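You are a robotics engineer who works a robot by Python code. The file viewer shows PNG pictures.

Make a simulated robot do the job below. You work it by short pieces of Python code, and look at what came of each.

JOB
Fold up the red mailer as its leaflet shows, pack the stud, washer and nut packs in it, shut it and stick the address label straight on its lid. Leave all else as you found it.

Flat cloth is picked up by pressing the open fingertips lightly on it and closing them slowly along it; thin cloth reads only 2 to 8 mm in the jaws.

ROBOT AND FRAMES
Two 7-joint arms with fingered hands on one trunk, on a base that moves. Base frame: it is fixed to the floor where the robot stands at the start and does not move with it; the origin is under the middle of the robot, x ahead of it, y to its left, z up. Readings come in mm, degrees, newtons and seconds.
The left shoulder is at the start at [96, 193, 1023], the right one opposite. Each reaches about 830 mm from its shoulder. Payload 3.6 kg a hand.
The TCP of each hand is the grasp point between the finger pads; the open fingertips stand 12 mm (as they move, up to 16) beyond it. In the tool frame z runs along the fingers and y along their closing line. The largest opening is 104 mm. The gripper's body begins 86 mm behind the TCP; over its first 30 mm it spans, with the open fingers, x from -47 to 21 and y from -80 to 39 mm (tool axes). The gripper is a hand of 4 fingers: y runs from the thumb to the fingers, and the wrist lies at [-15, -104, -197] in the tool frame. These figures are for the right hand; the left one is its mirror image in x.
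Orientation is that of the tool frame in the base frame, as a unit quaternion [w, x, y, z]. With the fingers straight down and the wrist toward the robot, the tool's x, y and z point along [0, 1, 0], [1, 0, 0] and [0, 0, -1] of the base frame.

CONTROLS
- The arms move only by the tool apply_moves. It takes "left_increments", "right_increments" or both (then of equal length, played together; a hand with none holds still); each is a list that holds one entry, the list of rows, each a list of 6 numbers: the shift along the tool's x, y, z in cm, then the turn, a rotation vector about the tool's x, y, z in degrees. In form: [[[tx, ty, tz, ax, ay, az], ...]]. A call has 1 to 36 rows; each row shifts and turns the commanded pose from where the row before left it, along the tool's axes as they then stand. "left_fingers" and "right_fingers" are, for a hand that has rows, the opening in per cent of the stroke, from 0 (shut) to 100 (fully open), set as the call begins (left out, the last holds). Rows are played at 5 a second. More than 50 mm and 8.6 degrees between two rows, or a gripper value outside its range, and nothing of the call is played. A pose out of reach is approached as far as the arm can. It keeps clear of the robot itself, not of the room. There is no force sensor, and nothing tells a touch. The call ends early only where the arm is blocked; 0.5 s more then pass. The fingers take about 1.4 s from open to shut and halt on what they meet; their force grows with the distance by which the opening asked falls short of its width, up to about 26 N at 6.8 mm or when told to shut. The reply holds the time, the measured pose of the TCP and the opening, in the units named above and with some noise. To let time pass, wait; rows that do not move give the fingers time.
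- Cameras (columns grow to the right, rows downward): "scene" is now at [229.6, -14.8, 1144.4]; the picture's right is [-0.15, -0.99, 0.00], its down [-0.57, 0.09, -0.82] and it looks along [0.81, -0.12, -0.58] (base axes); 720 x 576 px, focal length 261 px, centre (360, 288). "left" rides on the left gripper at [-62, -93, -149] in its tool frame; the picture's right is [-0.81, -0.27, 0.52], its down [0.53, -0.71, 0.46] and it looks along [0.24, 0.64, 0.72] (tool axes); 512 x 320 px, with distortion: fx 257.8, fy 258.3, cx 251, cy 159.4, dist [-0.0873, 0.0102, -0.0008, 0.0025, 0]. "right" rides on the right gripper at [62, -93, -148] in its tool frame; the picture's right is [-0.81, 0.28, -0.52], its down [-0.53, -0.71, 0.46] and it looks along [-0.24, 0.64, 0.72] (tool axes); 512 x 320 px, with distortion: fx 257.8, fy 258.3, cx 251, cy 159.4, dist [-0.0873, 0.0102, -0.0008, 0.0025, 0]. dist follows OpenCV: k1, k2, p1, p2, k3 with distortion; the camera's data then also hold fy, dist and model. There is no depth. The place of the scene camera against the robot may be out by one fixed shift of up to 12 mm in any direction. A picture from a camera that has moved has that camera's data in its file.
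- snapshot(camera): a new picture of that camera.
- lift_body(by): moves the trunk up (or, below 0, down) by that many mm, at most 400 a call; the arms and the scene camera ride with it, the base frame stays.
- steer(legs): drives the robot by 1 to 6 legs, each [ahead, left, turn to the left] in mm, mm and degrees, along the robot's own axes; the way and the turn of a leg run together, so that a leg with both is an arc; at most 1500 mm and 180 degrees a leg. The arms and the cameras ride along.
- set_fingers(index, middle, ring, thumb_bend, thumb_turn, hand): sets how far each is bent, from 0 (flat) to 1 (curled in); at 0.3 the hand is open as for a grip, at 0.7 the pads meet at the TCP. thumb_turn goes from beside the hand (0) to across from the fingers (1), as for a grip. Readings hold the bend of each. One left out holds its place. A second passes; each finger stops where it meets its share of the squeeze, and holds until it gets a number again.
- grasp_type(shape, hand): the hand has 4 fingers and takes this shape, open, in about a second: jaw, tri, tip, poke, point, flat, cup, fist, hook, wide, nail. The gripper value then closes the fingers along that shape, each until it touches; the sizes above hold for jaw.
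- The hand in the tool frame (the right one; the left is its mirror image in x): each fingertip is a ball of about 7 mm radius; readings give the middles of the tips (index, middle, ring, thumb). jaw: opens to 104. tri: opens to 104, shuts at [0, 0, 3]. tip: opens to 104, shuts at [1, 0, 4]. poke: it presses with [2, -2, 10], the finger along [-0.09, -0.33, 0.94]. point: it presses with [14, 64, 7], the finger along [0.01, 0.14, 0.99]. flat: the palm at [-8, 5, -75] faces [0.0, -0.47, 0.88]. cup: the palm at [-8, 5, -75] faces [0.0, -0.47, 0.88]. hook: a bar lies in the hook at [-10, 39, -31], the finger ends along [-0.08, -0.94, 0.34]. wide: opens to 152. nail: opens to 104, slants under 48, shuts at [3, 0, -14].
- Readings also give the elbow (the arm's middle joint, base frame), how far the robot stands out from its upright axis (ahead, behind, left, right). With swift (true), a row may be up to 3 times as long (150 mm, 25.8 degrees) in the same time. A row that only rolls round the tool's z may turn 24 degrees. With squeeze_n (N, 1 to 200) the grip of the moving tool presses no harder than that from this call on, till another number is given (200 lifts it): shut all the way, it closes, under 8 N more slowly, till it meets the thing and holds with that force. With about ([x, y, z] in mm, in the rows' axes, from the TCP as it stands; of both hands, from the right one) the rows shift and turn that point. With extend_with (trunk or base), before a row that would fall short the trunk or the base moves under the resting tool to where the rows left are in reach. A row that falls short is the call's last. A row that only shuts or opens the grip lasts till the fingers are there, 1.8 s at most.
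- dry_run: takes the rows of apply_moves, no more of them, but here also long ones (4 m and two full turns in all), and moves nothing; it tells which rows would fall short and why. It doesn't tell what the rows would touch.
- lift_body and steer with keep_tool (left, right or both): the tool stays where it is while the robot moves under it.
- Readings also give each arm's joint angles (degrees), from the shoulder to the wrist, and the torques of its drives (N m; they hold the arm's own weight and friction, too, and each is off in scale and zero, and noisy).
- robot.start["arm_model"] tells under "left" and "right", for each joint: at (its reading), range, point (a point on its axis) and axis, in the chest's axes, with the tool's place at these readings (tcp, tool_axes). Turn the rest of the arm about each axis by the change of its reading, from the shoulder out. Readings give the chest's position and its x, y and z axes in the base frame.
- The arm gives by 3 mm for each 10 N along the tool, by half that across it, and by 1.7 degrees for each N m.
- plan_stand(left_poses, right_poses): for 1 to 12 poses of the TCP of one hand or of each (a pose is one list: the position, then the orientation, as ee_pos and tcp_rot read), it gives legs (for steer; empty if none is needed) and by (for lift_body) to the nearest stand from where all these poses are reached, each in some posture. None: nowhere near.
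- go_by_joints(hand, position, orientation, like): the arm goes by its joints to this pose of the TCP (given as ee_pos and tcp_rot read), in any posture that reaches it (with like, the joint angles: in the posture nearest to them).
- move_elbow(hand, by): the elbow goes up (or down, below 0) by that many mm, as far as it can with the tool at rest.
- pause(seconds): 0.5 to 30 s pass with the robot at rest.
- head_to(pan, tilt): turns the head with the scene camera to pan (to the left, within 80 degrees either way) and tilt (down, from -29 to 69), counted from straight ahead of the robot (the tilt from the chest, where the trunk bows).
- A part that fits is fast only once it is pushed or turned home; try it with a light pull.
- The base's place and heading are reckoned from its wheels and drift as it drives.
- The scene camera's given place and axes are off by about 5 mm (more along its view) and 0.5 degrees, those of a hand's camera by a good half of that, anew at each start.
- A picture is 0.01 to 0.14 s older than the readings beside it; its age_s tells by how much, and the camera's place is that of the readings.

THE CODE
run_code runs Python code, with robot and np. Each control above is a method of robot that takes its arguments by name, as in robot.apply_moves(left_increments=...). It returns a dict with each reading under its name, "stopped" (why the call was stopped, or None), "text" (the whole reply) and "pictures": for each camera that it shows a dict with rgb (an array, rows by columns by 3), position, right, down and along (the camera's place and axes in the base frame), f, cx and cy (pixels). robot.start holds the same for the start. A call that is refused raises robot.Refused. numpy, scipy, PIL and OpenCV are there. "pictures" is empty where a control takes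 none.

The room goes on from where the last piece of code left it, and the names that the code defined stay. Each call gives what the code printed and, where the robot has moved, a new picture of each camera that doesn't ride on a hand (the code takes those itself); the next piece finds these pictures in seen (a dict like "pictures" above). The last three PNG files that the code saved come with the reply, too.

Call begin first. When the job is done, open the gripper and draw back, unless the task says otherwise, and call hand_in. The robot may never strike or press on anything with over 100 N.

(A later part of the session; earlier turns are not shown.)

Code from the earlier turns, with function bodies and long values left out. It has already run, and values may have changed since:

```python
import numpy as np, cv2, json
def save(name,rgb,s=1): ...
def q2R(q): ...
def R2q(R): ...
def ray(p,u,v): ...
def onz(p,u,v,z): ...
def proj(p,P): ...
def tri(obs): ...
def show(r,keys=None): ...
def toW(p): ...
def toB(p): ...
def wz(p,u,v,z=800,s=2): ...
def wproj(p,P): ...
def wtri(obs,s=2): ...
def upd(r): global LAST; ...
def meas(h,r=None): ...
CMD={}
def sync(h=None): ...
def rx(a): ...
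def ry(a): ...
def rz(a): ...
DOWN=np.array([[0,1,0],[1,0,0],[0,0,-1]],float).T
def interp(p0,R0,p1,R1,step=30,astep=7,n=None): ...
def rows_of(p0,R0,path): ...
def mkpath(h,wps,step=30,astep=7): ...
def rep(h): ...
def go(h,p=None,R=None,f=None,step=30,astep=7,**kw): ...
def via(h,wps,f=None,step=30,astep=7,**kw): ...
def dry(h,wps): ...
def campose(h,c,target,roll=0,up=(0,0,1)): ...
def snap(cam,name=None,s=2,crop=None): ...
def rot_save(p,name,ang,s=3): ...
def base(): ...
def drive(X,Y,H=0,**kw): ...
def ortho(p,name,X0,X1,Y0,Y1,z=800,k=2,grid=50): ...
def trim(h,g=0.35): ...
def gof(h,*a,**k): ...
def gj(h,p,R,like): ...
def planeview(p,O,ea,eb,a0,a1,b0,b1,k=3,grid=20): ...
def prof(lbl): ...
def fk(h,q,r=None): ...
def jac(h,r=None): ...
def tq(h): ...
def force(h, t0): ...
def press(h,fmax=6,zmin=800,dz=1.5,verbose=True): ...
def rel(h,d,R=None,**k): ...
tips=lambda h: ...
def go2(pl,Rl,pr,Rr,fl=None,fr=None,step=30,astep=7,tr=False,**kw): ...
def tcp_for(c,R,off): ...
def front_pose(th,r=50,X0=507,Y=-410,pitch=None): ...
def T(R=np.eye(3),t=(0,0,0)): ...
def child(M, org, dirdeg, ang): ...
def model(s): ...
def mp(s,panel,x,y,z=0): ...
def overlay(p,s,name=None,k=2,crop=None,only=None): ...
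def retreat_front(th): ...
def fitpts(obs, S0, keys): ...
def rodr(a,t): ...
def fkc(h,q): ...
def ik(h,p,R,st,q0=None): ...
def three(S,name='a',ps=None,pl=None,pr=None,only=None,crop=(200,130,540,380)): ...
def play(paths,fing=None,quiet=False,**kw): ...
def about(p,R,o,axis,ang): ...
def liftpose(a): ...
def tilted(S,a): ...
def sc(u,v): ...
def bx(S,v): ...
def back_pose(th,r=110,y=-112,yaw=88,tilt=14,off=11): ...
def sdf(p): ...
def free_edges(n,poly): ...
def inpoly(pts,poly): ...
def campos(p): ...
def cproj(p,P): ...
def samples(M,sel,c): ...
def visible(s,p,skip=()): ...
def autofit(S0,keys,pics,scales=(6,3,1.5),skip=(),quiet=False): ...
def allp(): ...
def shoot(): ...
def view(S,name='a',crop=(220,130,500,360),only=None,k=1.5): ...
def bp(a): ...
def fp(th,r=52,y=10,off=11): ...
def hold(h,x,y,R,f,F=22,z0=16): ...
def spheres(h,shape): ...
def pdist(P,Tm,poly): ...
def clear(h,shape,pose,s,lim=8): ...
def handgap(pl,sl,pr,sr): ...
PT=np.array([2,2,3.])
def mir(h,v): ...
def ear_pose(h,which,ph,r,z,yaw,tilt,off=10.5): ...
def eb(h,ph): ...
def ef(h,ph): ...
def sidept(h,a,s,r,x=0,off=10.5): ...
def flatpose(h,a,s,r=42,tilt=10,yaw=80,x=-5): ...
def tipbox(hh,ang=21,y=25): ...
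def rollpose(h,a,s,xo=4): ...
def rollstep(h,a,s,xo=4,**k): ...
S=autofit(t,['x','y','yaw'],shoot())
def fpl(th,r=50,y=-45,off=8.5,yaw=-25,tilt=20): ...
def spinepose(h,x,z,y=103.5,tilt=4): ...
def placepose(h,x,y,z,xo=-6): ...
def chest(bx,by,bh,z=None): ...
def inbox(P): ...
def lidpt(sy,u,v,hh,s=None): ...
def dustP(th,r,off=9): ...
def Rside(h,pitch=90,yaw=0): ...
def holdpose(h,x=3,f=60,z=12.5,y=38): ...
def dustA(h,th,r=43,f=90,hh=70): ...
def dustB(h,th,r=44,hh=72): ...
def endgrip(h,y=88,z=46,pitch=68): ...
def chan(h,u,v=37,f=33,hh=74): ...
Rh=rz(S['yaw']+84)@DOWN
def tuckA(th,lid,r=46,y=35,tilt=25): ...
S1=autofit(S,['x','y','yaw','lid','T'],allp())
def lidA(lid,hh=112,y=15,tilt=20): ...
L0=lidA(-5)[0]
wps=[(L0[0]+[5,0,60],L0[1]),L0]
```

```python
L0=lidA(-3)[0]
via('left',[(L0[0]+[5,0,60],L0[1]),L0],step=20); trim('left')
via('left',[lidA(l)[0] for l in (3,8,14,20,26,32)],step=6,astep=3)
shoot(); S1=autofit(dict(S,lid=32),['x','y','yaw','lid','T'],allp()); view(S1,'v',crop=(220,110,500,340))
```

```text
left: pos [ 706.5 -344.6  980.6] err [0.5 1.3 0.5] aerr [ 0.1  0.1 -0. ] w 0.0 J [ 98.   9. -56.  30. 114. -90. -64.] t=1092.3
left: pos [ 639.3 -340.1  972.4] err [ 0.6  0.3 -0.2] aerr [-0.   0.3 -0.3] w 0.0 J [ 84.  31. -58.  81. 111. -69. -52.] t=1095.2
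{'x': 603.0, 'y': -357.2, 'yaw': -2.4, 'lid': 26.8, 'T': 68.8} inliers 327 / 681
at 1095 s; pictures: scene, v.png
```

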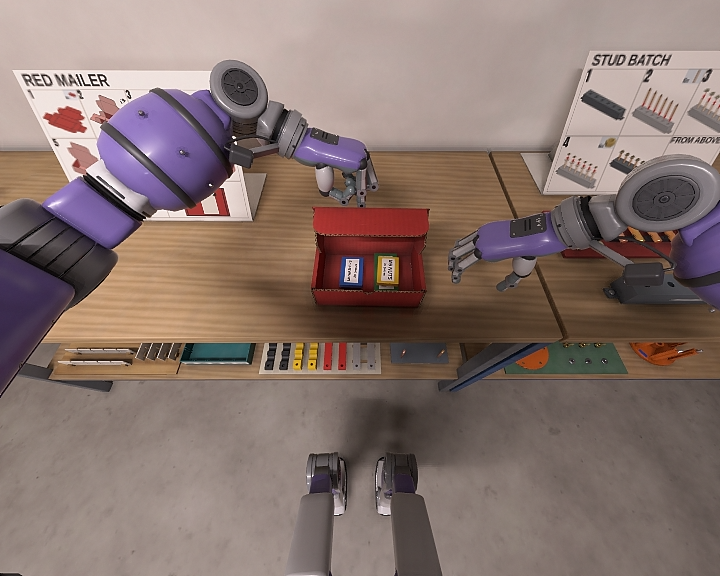

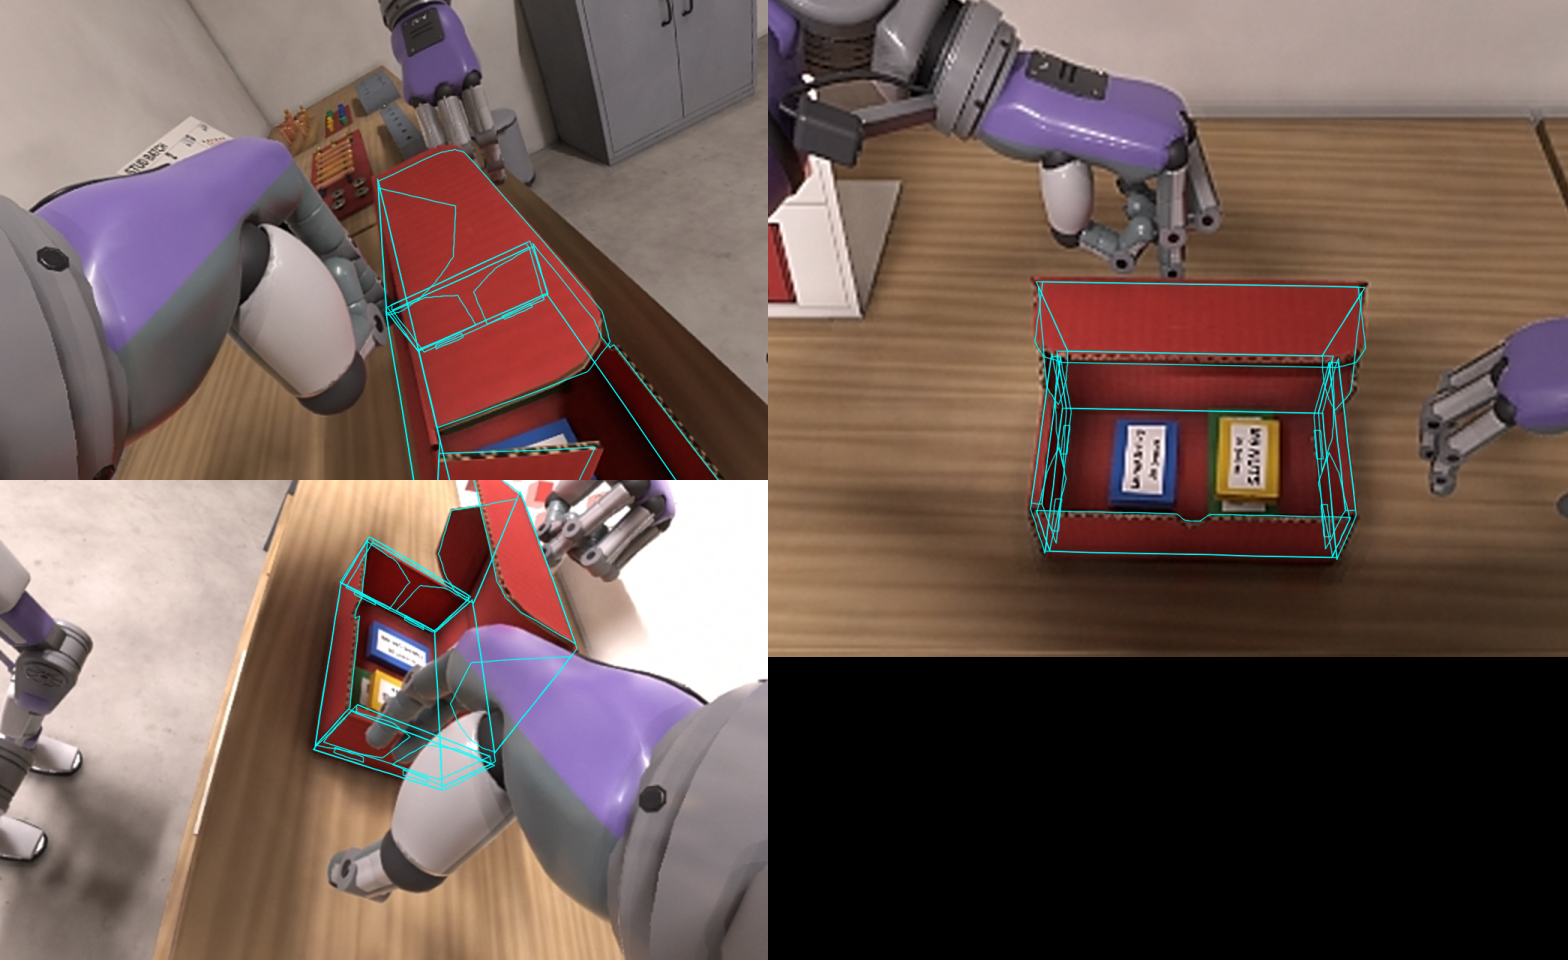

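```python
S.update(x=603,y=-357,yaw=-2.6,lid=26,T=73)
tp=tips('left')[0]; M=model(S)['lid'][0]; print('tip in lid frame',(np.linalg.inv(M)@np.r_[tp,1])[:3])
via('left',[lidA(l,hh=hh_)[0] for l,hh_ in ((30,110),(35,107),(40,104))],step=5,astep=3)
shoot(); S1=autofit(dict(S,lid=40),['x','y','yaw','lid','T'],allp()); view(S1,'v',crop=(220,110,500,340))
snap('right','r',s=3)
```

```text
tip in lid frame [107.3  16.9  -6.3]
left: pos [ 620.4 -338.9  958.4] err [-0.   0.9 -0.5] aerr [ 0.2  0.3 -0. ] w 0.0 J [ 80.  35. -58.  91. 107. -63. -49.] t=1096.7
{'x': 594.4, 'y': -358.4, 'yaw': 0.3, 'lid': 34.4, 'T': 67.3} inliers 295 / 628
at 1097 s; pictures: scene, v.png, r.png
```

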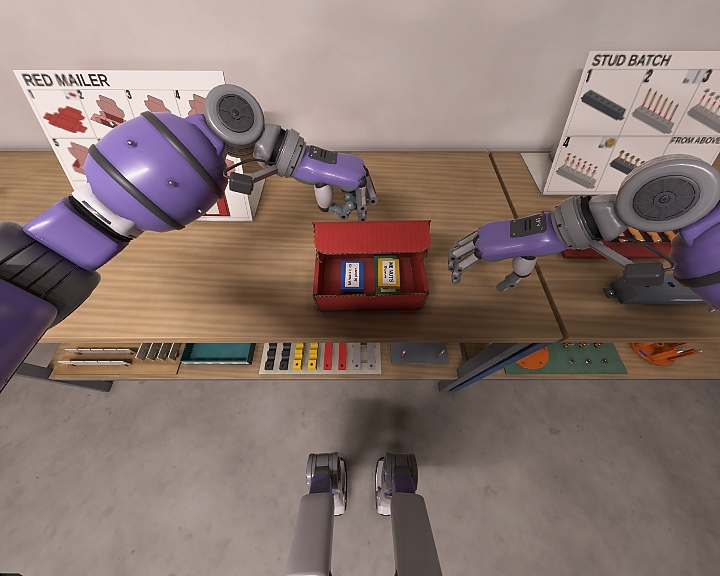

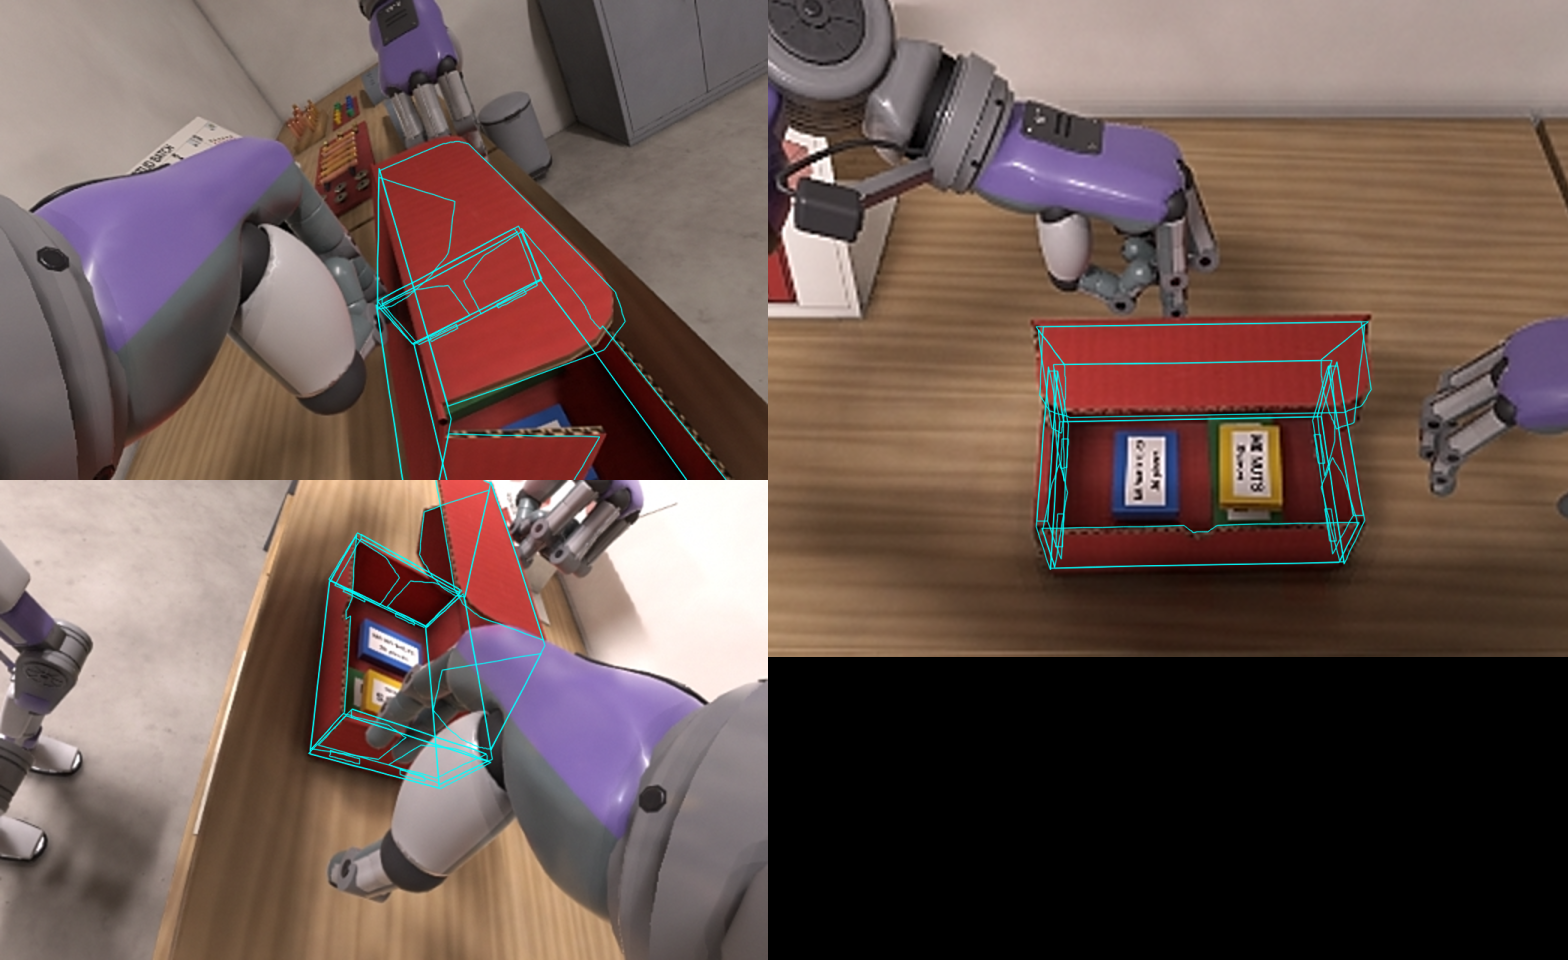

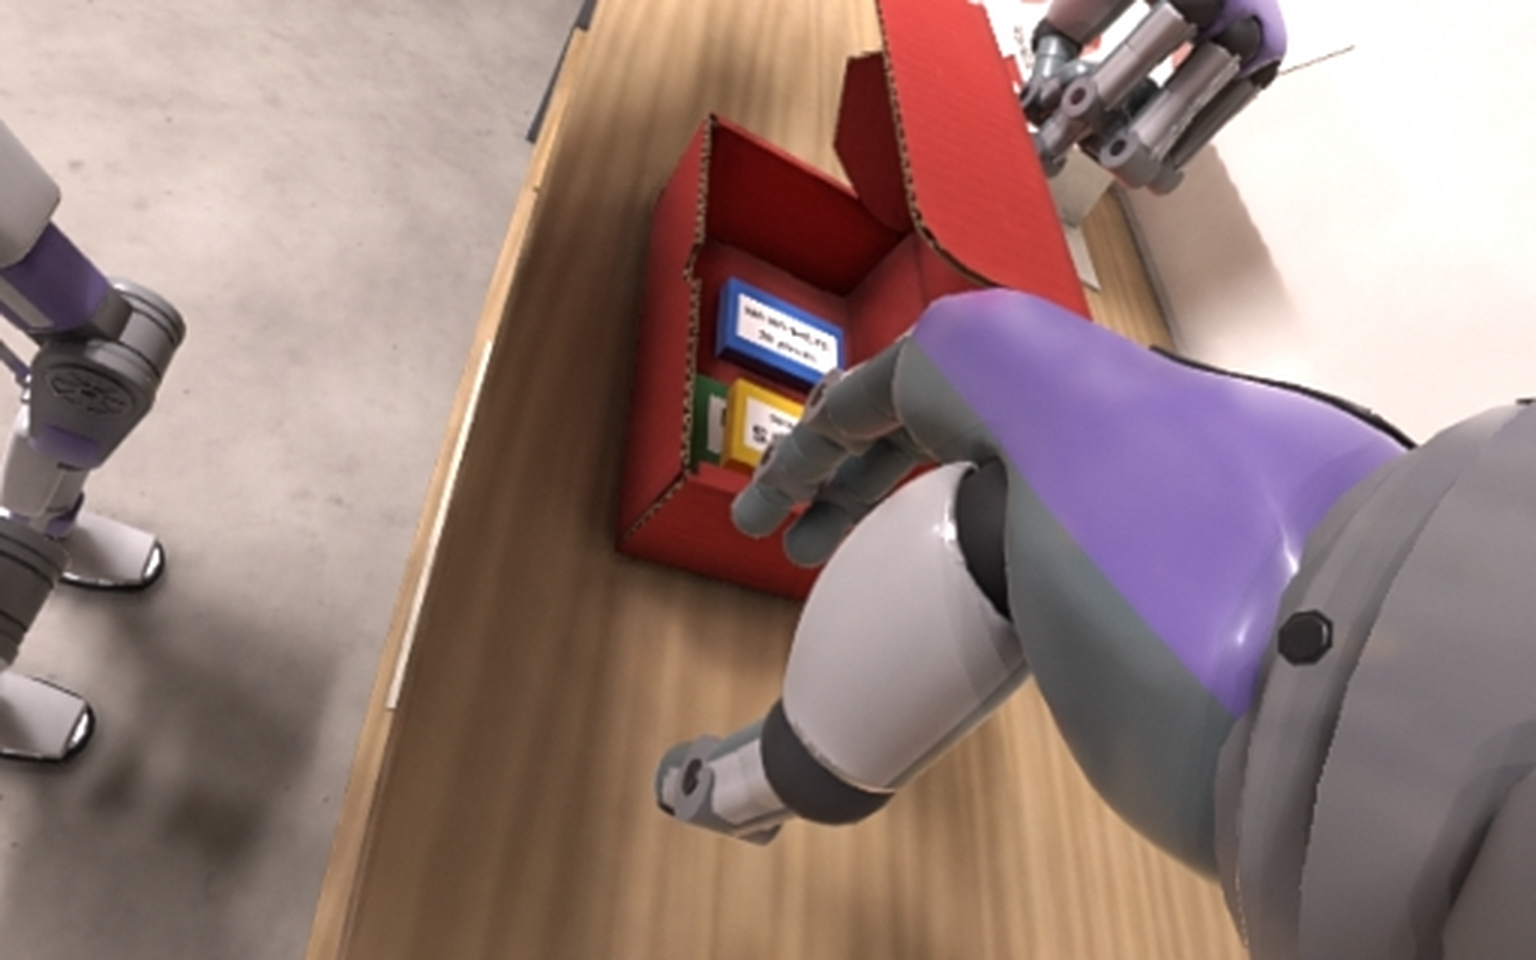

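```python
S.update(x=594.4,y=-358.4,yaw=0.2,lid=34,T=71)
def fstop(gap,y=5,z=20,yaw=30,tilt=16):
    R=rz(yaw)@ry(-tilt)@DOWN
    return tcp_for(bx(S,[-68-7.5-gap,y,z]),R,np.array([13.7,65.4,-1.])),R
po=fstop(0); print(po[0],clear('right','point',po,dict(S,lid=50),12),ik('right',*po,base()),handgap(lidA(50)[0],'poke',po,'point'))
go('right',np.array([490,-540,900.]),rz(62)@ry(-8)@DOWN,quiet=True)
upd(robot.grasp_type(shape='point',hand='right'))
po=fstop(14)
wps=[(np.array([465,-480,850.]),rz(45)@ry(-14)@DOWN),(po[0]+[-5,0,15],po[1]),po]
print([clear('right','point',q,S,8) for q in mkpath('right',wps,20,7)], dry('right',wps))
```

```text
[ 471.5 -396.8  803.5] {'F': 'i3:-2'} (array([ 49.,  54., -81., 134., -16., -54.,  68.]), 0.0) ('i3', 'palm', 116)
[{}, {}, {}, {}, {}, {}, {}, {}, {}, {}, {}] every row is in reach
right fingertips at the last pose, as now bent (base frame): [[612.0, -63.0, 823.0], [590.0, -147.0, 852.0], [601.0, -158.0, 859.0], [589.0, -94.0, 839.0]]
at 1099 s; pictures: scene
```

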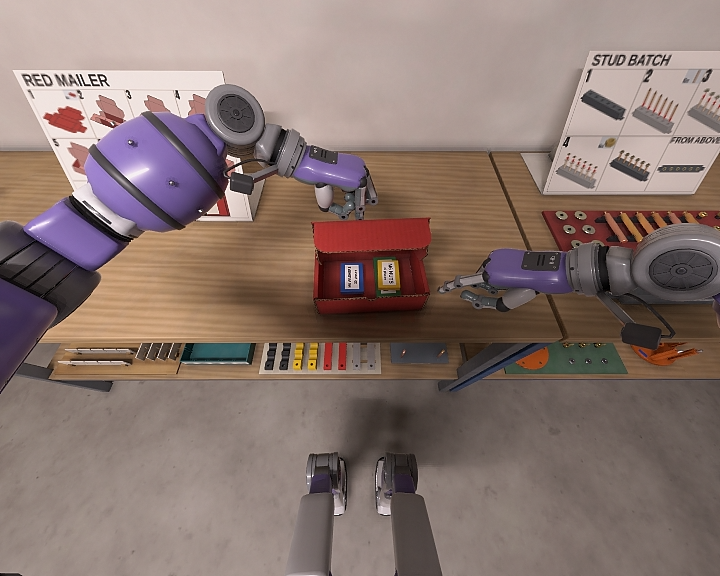

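```python
shoot(); S1=autofit(S,['x','y','yaw','lid'],allp()); S.update(x=S1['x']-1,y=S1['y'],yaw=S1['yaw'],lid=S1['lid'])
po=fstop(16,y=-8)
wps=[(np.array([460,-480,850.]),rz(45)@ry(-14)@DOWN),(po[0]+[-5,0,15],po[1]),po]
via('right',wps,step=20); trim('right')
shoot(); S1=autofit(S,['x','y','yaw','lid'],allp()); view(S1,'v',crop=(220,130,500,360))
```

```text
{'x': 588.8, 'y': -358.6, 'yaw': 2.0, 'lid': 30.8} inliers 263 / 644
right: pos [ 449.2 -412.   805.4] err [-0.1  1.   1.9] aerr [-0.1  0.3 -0.1] w 96.1 J [  3.  39. -33. 136.  -2. -46.  25.] t=1101.7
{'x': 586.3, 'y': -358.0, 'yaw': 2.6, 'lid': 30.5} inliers 233 / 552
at 1102 s; pictures: scene, v.png
```

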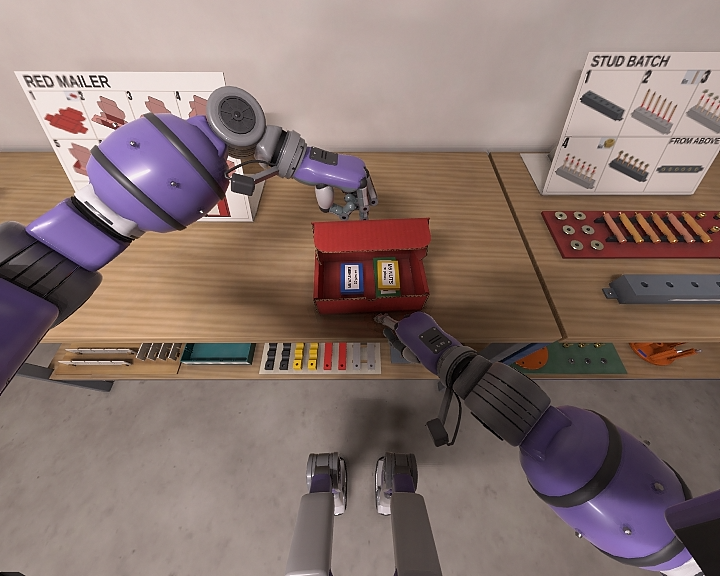

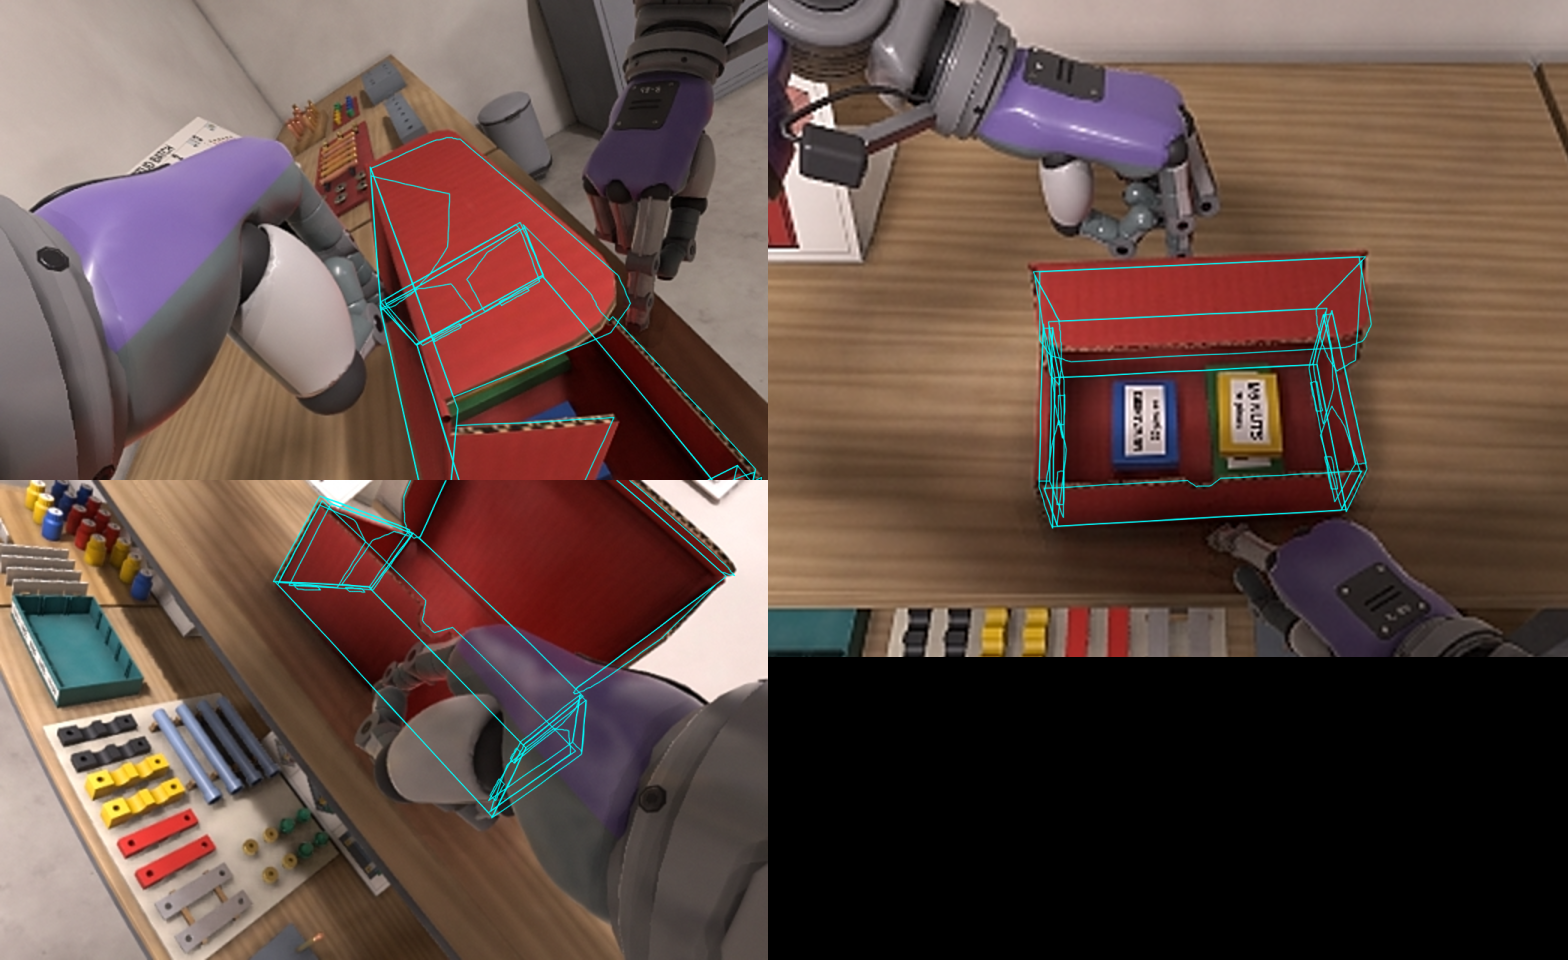

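```python
S.update(x=585.5,y=-358,yaw=2.6,lid=30.5)
tp=tips('left')[0]; M=model(S)['lid'][0]; tl=(np.linalg.inv(M)@np.r_[tp,1])[:3]; print('tip in lid frame',tl)
go('right',*fstop(8,y=6),step=8,quiet=True); go('right',*fstop(1,y=6),step=4,quiet=True)
x0,yaw0=S['x'],S['yaw']; PLs=[];PRs=[]
for t in np.linspace(0,1,9)[1:]:
    S.update(x=x0+25*t,yaw=yaw0*(1-0.5*t))
    PLs.append(lidA(33+13*t,hh=tl[0]+3*t,y=tl[1])[0]); PRs.append(fstop(1,y=6))
play({'left':PLs,'right':PRs})
shoot(); S1=autofit(dict(S,lid=44),['x','y','yaw','lid','T'],allp()); view(S1,'v',crop=(220,130,500,360))
```

```text
tip in lid frame [95.5 13.8 -8.6]
left: pos [ 621.7 -340.3  947.5] err [ 0.2  0.6 -1.2] aerr [ 0.1 -0.2 -0.1] w 0.0 J [ 77.  37. -58.  95. 102. -57. -47.] t=1105.4
right: pos [ 485.2 -397.   801.8] err [-1.3 -0.1 -1.7] aerr [ 0.1 -0.   0.4] w 96.1 J [ 12.  35. -35. 131.   2. -48.  22.] t=1105.4
{'x': 608.8, 'y': -357.9, 'yaw': 0.9, 'lid': 44.4, 'T': 62.6} inliers 207 / 481
at 1105 s; pictures: scene, v.png
```

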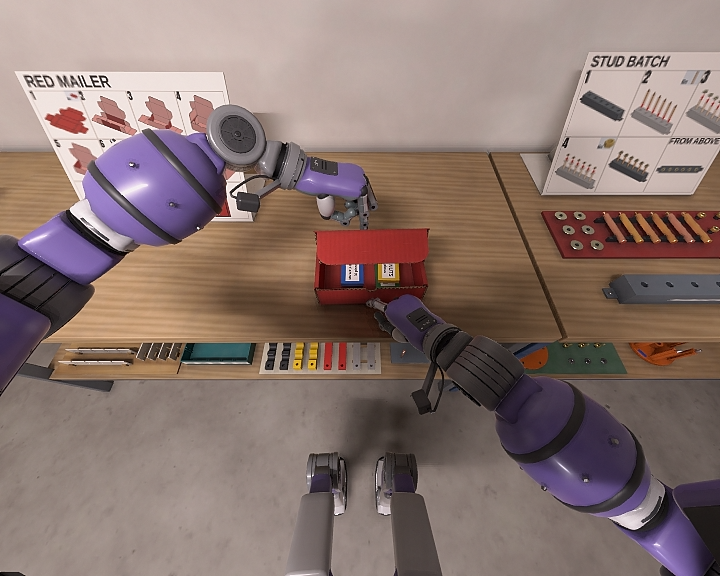

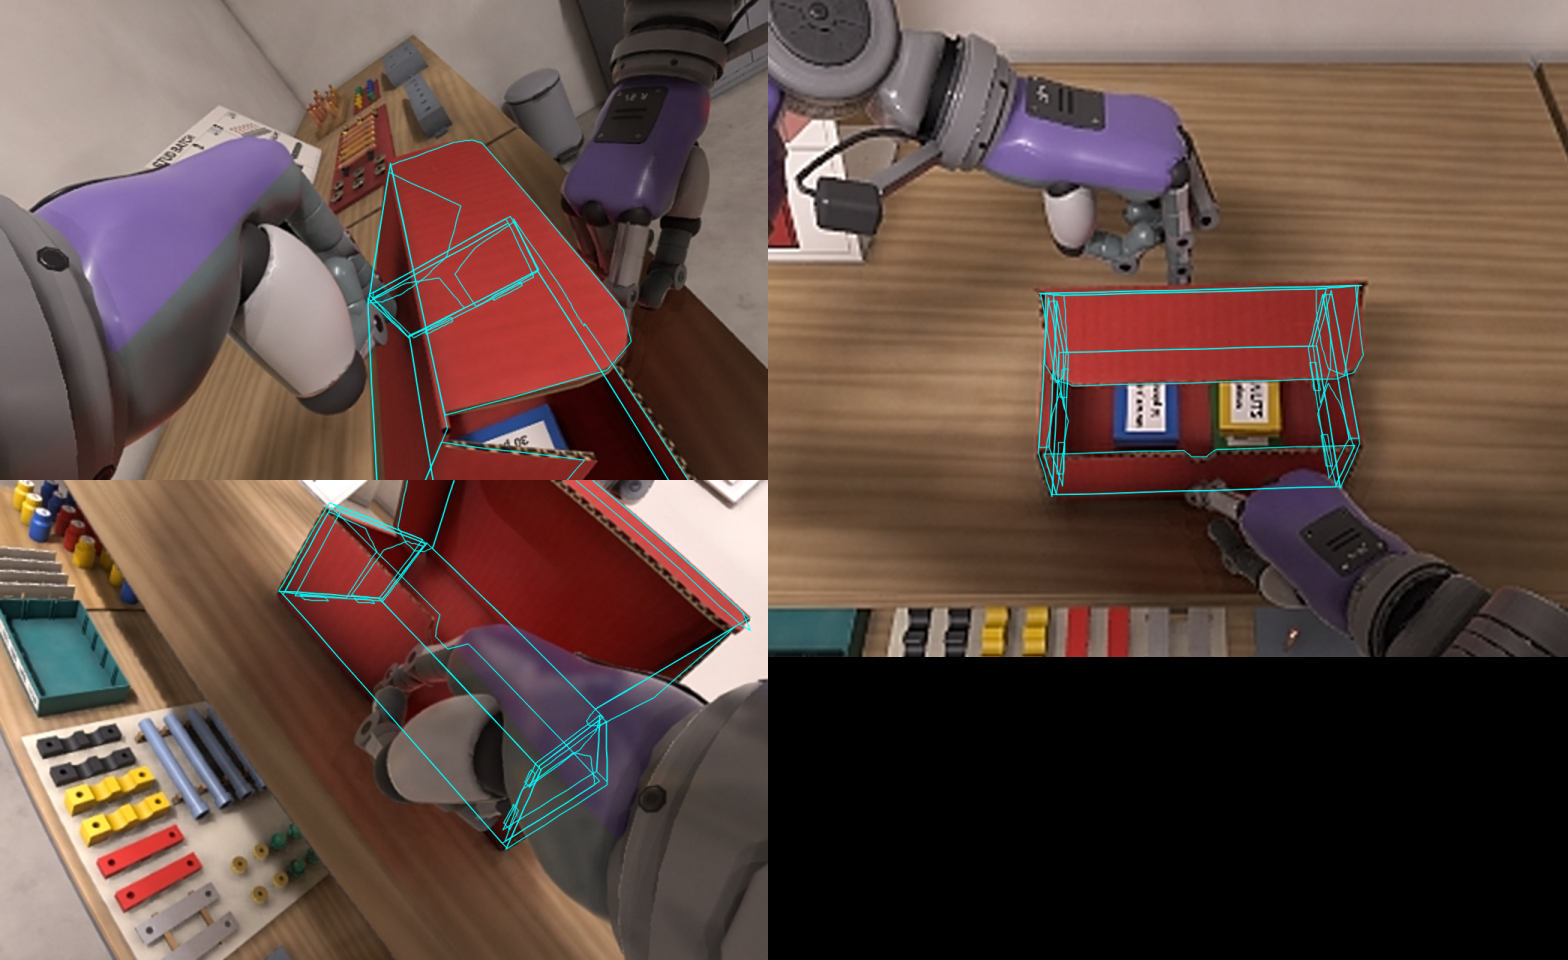

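```python
S.update(x=609.5,y=-358,yaw=1.0,lid=45)
x0,yaw0=S['x'],S['yaw']; PLs=[];PRs=[]
for t in np.linspace(0,1,6)[1:]:
    S.update(x=x0+16*t,yaw=yaw0*(1-0.5*t))
    PLs.append(lidA(46+6*t,hh=99,y=13.8)[0]); PRs.append(fstop(0,y=6))
play({'left':PLs,'right':PRs})
shoot(); S1=autofit(dict(S,lid=50,T=65),['x','y','yaw','lid','T'],allp()); view(S1,'v0',crop=(220,130,500,360))
via('left',[lidA(l,hh=99,y=13.8)[0] for l in (44,36,28,18)],step=8,astep=4)
rel('right',[-25,-25,5])
shoot(); S1=autofit(dict(S,lid=33,T=65),['x','y','yaw','lid','T'],allp()); view(S1,'v',crop=(220,130,500,360))
```

```text
left: pos [ 627.4 -341.5  943.3] err [-1.  -0.3  1. ] aerr [ 0.1  0.1 -0.2] w 0.0 J [ 77.  36. -58.  93. 102. -57. -50.] t=1106.9
right: pos [ 502.1 -396.1  802.8] err [-0.5 -0.3 -0.7] aerr [ 0.  -0.1  0.3] w 0.0 J [ 15.  34. -36. 129.   4. -48.  22.] t=1106.9
{'x': 625.1, 'y': -356.3, 'yaw': 1.1, 'lid': 53.6, 'T': 65.7} inliers 197 / 439
left: pos [ 679.5 -341.5  968.2] err [-1.3 -0.7  0.2] aerr [-0.4 -0.2 -0.3] w 0.0 J [ 86.  24. -56.  66. 111. -73. -53.] t=1109.2
right: pos [ 476.3 -423.6  808.6] err [-1.3 -2.8  0.1] aerr [ 0.2 -0.2 -0. ] w 0.0 J [  8.  40. -32. 134.   4. -46.  24.] t=1110.1
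{'x': 627.8, 'y': -356.3, 'yaw': 1.1, 'lid': 30.3, 'T': 67.3} inliers 233 / 555
at 1110 s; pictures: scene, v0.png, v.png
```

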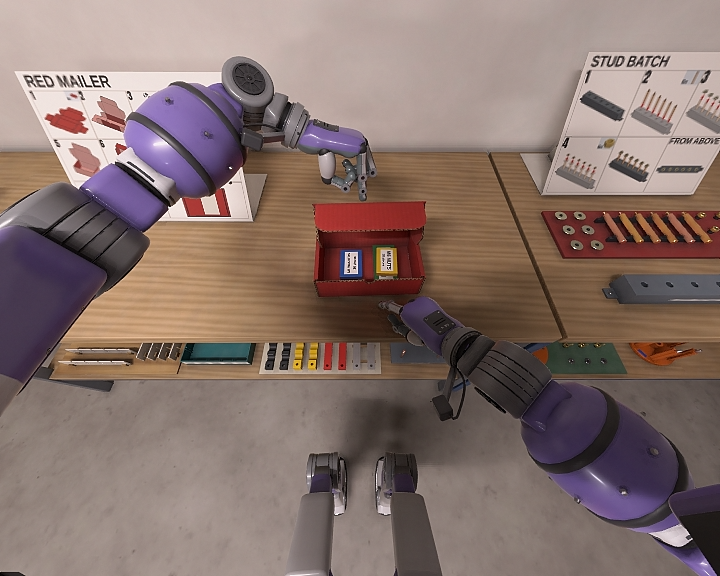

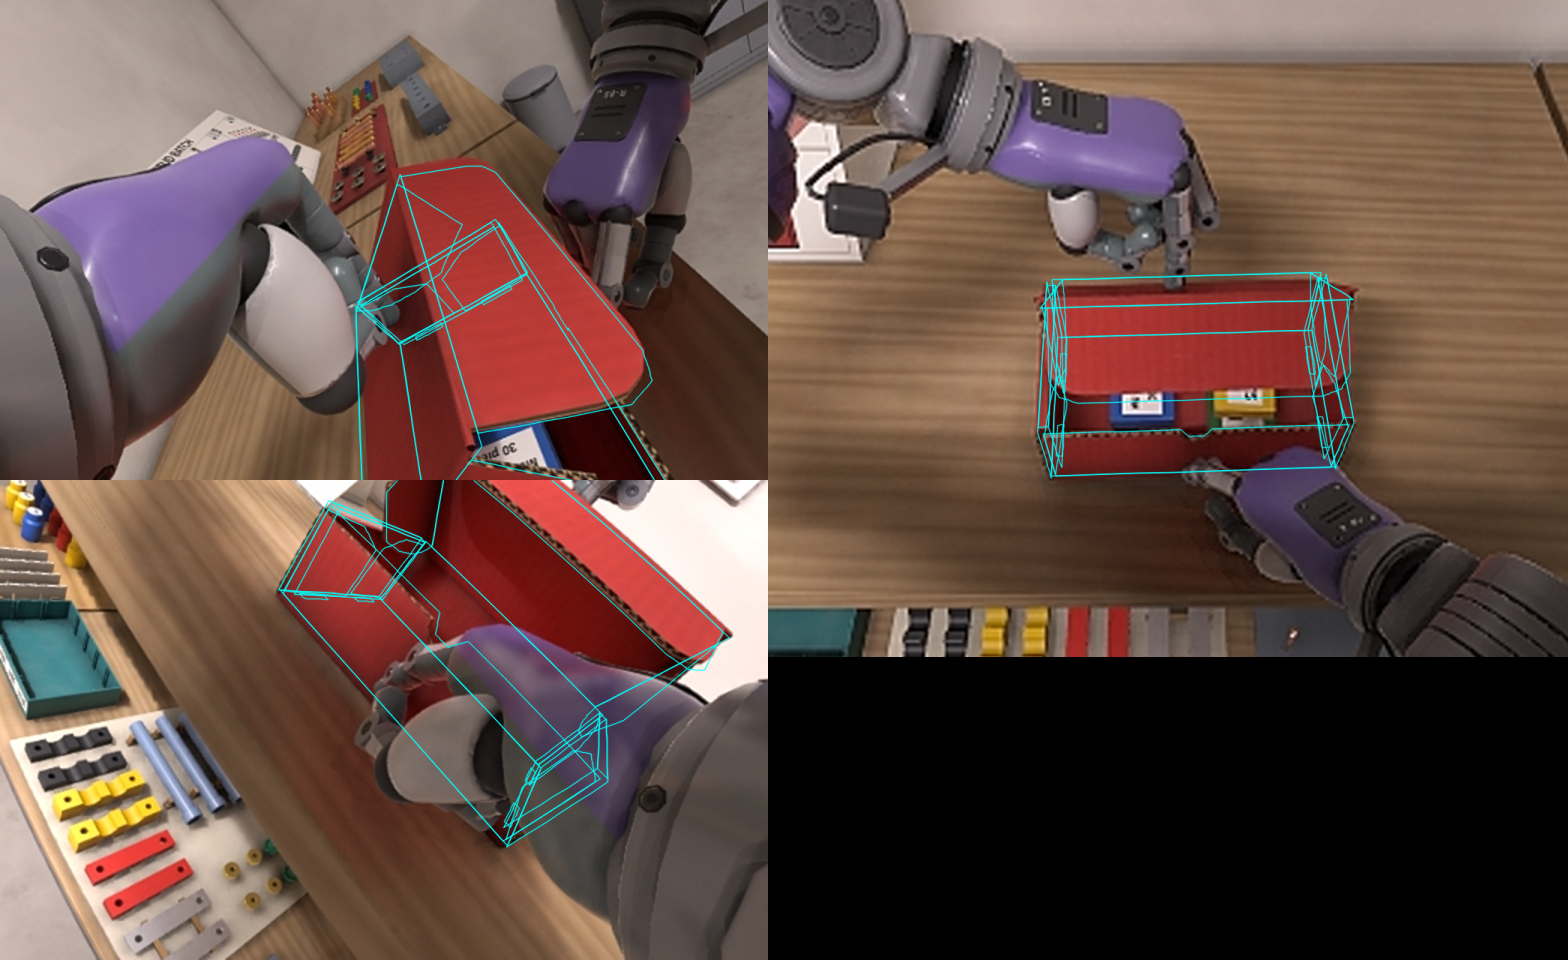

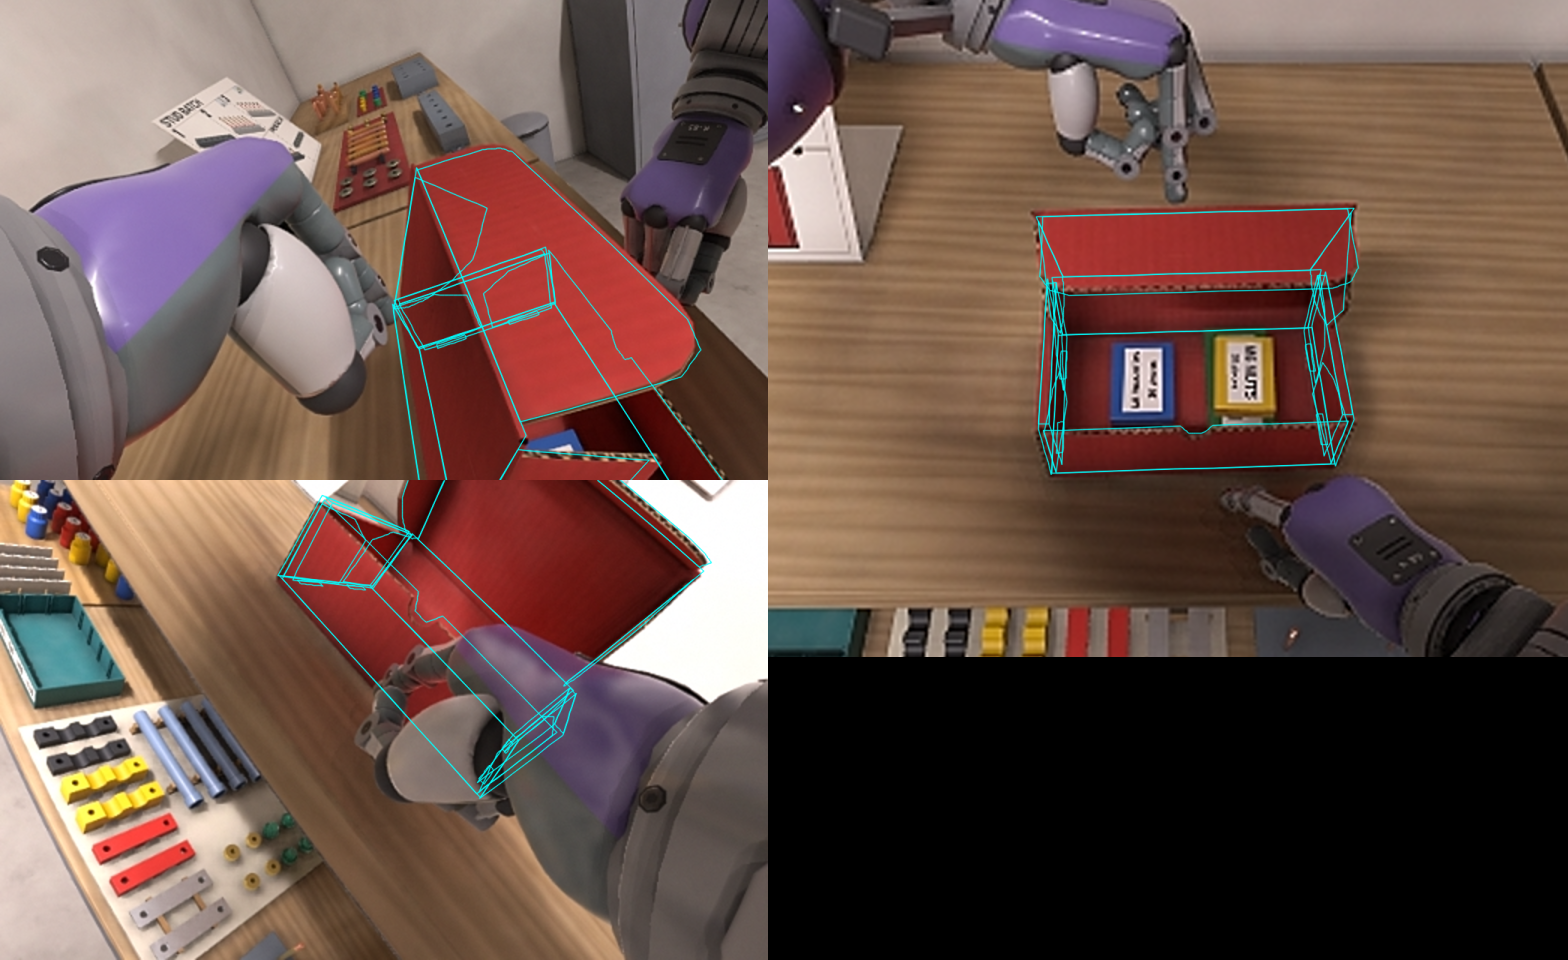

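```python
S.update(x=627,y=-356.3,yaw=1.1,lid=29.5,T=67,B=87,F=88)
def backstop(gap,z=38,y=8,f=70,yaw=-86):
    R=rz(S['yaw']+yaw)@DOWN
    return tcp_for(bx(S,[66.5+2+1.5+7.5+gap,y-44,z]),R,np.array([-6,7+0.52*f,4.])),R
def dist_to(h,shape,po,s,panel,lim=10):
    C,Rr,N=spheres(h,shape); Pw=C@po[1].T+po[0]; Tm,poly=model(s)[panel]; d=pdist(Pw,Tm,poly)-Rr; dd={}
    for n,x in zip(N,d): dd[n]=min(dd.get(n,99),round(float(x),1))
    return {k:v for k,v in dd.items() if v<lim}
for yaw in (-86,-90,-94):
    bs=backstop(0,yaw=yaw); print(yaw,bs[0],dist_to('left',70,bs,S,'B'),clear('left',70,bs,S,10),ik('left',*bs,base()))
def closepose(phi,th,r,hf=103,gap=0,y=8,yaw=6):
    s=dict(S,lid=180-S['B']-phi,T=th)
    Fp=inbox(mp(s,'lid',hf,0,-9.0)); Tp=inbox(mp(s,'T',r,0,-9.5-gap))
    d=Fp-Tp; L=np.hypot(d[0],d[2]); tilt=np.degrees(np.arctan2(d[2],d[0])); f=float(np.clip((L-15)/1.04,0,100))
    R=rz(S['yaw'])@ry(-tilt)@rz(yaw)@DOWN
    return (tcp_for(bx(S,[Fp[0],y,Fp[2]]),R,np.array([-3,7+0.52*f,4])),R),f,s,tilt
SEQ=[(70,67,46,103,8),(60,67,46,103,3),(46,68,46,103,0),(40,80,44,103,0),(37,95,39,103,0),(33,108,34,103,0),(26,109,33,103,0),(19,107,31,103,0)]
bs=backstop(0)
for q in SEQ:
    po,f,s,tilt=closepose(*q,yaw=0); sc=s if q[0]<62 else S
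    print(q,po[0],round(f),round(tilt),clear('right',f,po,sc,4),handgap(bs,70,po,f),ik('right',*po,base()), inbox(mp(s,'T',57,0,-1.5)).round())
```

```text
-86 [ 707.3 -347.   844.5] {'i1': 2.9, 'i2': -4.5, 'i3': -3.0, 't2': -4.6, 't3': -4.6} {'B': 't2:-5', 'lid': 'i2:-5', 'T': 'cam:-5', 'DL': 'cam:1'} (array([ 83.,  15., -61.,  58.,  84., -66., -55.]), 0.0)
-90 [ 710.3 -347.3  844.5] {'i1': 2.9, 'i2': -4.6, 'i3': -3.2, 't2': 2.2, 't3': 2.3} {'B': 'i2:-5', 'lid': 'i2:-5', 'T': 'cam:-1', 'DL': 'cam:2'} (array([ 84.,  13., -61.,  53.,  86., -68., -61.]), 0.0)
-94 [ 713.4 -347.8  844.5] {'i1': 2.9, 'i2': -4.6, 'i3': -3.4, 't2': 8.9, 't3': 9.2} {'B': 'i2:-5', 'lid': 'i2:-5', 'T': 'cam:6', 'DL': 'cam:6'} (array([ 86.,  11., -61.,  48.,  88., -71., -68.]), 0.0)
(70, 67, 46, 103, 8) [ 641.4 -345.   992. ] 57 -33 {} ('palm', 'i2', 10) (array([  95.,   11.,  -58.,   78.,   61., -109.,   53.]), 0.0) [-31.   0. 192.]
(60, 67, 46, 103, 3) [ 620.9 -345.4  978.1] 55 -20 {'lid': 'i3:-2', 'T': 't3:3'} ('palm', 'm2', 19) (array([  89.,   17.,  -59.,   99.,   51., -107.,   62.]), 0.0) [-51.   0. 172.]
(46, 68, 46, 103, 0) [ 597.  -345.9  954.7] 54 -3 {'lid': 'i3:-2', 'T': 't3:-0'} ('palm', 'm2', 36) (array([  80.,   22.,  -63.,  118.,   31., -105.,   69.]), 0.0) [-73.   0. 139.]
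(40, 80, 44, 103, 0) [ 590.7 -346.   939.9] 49 10 {'lid': 'i3:-2', 'T': 't3:-0'} ('palm', 'm2', 46) (array([  73.,   24.,  -68.,  126.,   11., -102.,   71.]), 0.0) [-73.   0. 113.]
(37, 95, 39, 103, 0) [ 591.6 -346.   931.7] 42 20 {'lid': 'i3:-2', 'T': 't3:-1'} ('palm', 'm2', 52) (array([ 67.,  26., -72., 128.,  -5., -98.,  72.]), 0.0) [-65.   0.  96.]
(33, 108, 34, 103, 0) [ 591.5 -346.   923.9] 34 28 {'lid': 'i3:-3', 'T': 't3:-1'} ('palm', 'm2', 58) (array([ 62.,  27., -75., 128., -19., -94.,  73.]), 0.0) [-54.   0.  81.]
(26, 109, 33, 103, 0) [ 585.9 -346.1  911.1] 33 35 {'lid': 'i3:-3', 'T': 't3:-1'} ('palm', 'm2', 67) (array([ 55.,  27., -76., 127., -33., -88.,  74.]), 0.0) [-54.   0.  66.]
(19, 107, 31, 103, 0) [ 581.1 -346.2  898.5] 33 39 {'lid': 'i3:-3', 'T': 't3:-1'} ('palm', 'm2', 75) (array([ 54.,  28., -81., 124., -40., -87.,  79.]), 0.0) [-56.   0.  51.]
at 1110 s; pictures: none, as the robot has not moved
```

```python
def backstop(gap,z=38,y=24,f=70,yaw=-86):
    R=rz(S['yaw']+yaw)@DOWN
    return tcp_for(bx(S,[66.5+2+1.5+7.5+4.5+gap,y-44,z]),R,np.array([-6,7+0.52*f,4.])),R
def closepose(phi,th,r,hf=103,gap=0,y=12,yaw=8):
    s=dict(S,lid=180-S['B']-phi,T=th)
    Fp=inbox(mp(s,'lid',hf,0,-11.0)); Tp=inbox(mp(s,'T',r,0,-9.8-gap))
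    d=Fp-Tp; L=np.hypot(d[0],d[2]); tilt=np.degrees(np.arctan2(d[2],d[0])); f=float(np.clip((L/np.cos(np.radians(yaw))-15)/1.04,0,100))
    R=rz(S['yaw'])@ry(-tilt)@rz(yaw)@DOWN
    return (tcp_for(bx(S,[Fp[0],y,Fp[2]]),R,np.array([-8,7+0.52*f,4])),R),f,s,tilt
def fingpose(phi,tilt,f,hf=103,y=12,yaw=8,off=11):
    s=dict(S,lid=180-S['B']-phi); Fp=inbox(mp(s,'lid',hf,0,-off))
    R=rz(S['yaw'])@ry(-tilt)@rz(yaw)@DOWN
    return tcp_for(bx(S,[Fp[0],y,Fp[2]]),R,np.array([-8,7+0.52*f,4])),R
bw=backstop(22)
wl=[(np.array([725,-320,965.]),rz(S['yaw']-88)@ry(-8)@DOWN)]
print(clear('left',70,wl[0],S,20),[clear('left',70,q,S,10) for q in mkpath('left',wl+[bw],30,7)],dry('left',wl+[bw,backstop(0)]))
via('left',wl); upd(robot.grasp_type(shape='jaw',hand='left')); go('left',CMD['left'][0],f=70,quiet=True)
gof('left',*bw,step=20)
F0=fingpose(70,-7,80)
wr=[(np.array([500,-450,880.]),rz(35)@ry(-10)@DOWN),(np.array([540,-440,1000.]),rz(25)@ry(-3)@DOWN),(F0[0]+[-5,0,50],F0[1]),F0]
print([clear('right',80,q,S,8) for q in mkpath('right',wr,30,7)][3:],handgap(bw,70,F0,80)); print(dry('right',wr+[fingpose(46,-3,80)]+[closepose(*q)[0] for q in SEQ[2:]]))
```

```text
{} [{}, {}, {}, {}, {}, {}, {}, {}] every row is in reach
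left fingertips at the last pose, as now bent (base frame): [[780.0, 55.0, 841.0], [787.0, 66.0, 891.0], [799.0, 77.0, 899.0], [775.0, 56.0, 885.0]]
left: pos [ 724.2 -319.8  964.8] err [-0.8  0.2 -0.2] aerr [ 0.   0.2 -0.1] w 0.0 J [ 94.  24. -62.  64. 101. -71. -56.] t=1111.0
left: pos [ 733.3 -332.5  844.7] err [-0.2 -1.9  0.2] aerr [-0.   0.  -0.4] w 74.0 J [ 88.  14. -66.  48.  92. -65. -63.] t=1115.4
[{}, {'T': 'r1:1'}, {'T': 'r2:-8'}, {'T': 'm3:-8'}, {'T': 'm3:7'}, {}, {}, {}, {}, {}, {}, {'T': 't3:-2'}] ('palm', 'm2', 36)
every row is in reach
right fingertips at the last pose, as now bent (base frame): [[702.0, 27.0, 938.0], [643.0, -45.0, 940.0], [647.0, -60.0, 943.0], [665.0, 6.0, 938.0]]
at 1115 s; pictures: scene
```

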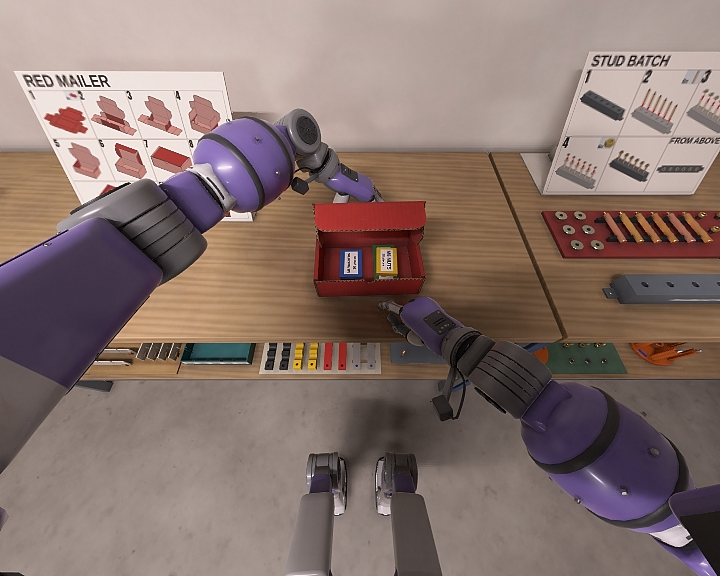

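```python
FO=88
F0=fingpose(67,-7,FO)
w0=[(np.array([480,-480,850.]),rz(42)@ry(-12)@DOWN),(np.array([530,-560,930.]),rz(45)@ry(-5)@DOWN)]
wr=[(np.array([570,-540,1020.]),rz(30)@ry(-5)@DOWN),(F0[0]+[0,-40,58],F0[1]),(F0[0]+[3,0,45],F0[1]),F0]
print([clear('right','point',q,S,8) for q in mkpath('right',w0,30,7)]); print(dry('right',w0+wr))
via('right',w0); upd(robot.grasp_type(shape='jaw',hand='right')); go('right',CMD['right'][0],f=FO,squeeze_n=26,quiet=True)
print([clear('right',FO,q,S,8) for q in mkpath('right',wr,30,7)],handgap(bw,70,F0,FO)); print(dry('right',wr+[fingpose(46,-3,FO)]+[closepose(*q)[0] for q in SEQ[2:]]))
```

```text
[{}, {}, {}, {}, {}, {}, {}, {}]
every row is in reach
right fingertips at the last pose, as now bent (base frame): [[745.0, 48.0, 971.0], [711.0, -10.0, 1036.0], [718.0, -23.0, 1041.0], [720.0, 33.0, 1001.0]]
right: pos [ 529.2 -563.1  928.8] err [-0.8 -3.1 -1.2] aerr [ 0.1 -0.1 -0.2] w 0.0 J [ 36.  81. -28. 130.  75. -42.  -2.] t=1117.5
[{}, {}, {}, {}, {}, {}, {}, {}, {}, {}, {}, {}, {}, {'lid': 'i3:5'}] ('palm', 'm2', 39)
every row is in reach
right fingertips at the last pose, as now bent (base frame): [[702.0, 17.0, 926.0], [713.0, 4.0, 930.0], [721.0, -10.0, 935.0], [647.0, -38.0, 865.0]]
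at 1119 s; pictures: scene
```

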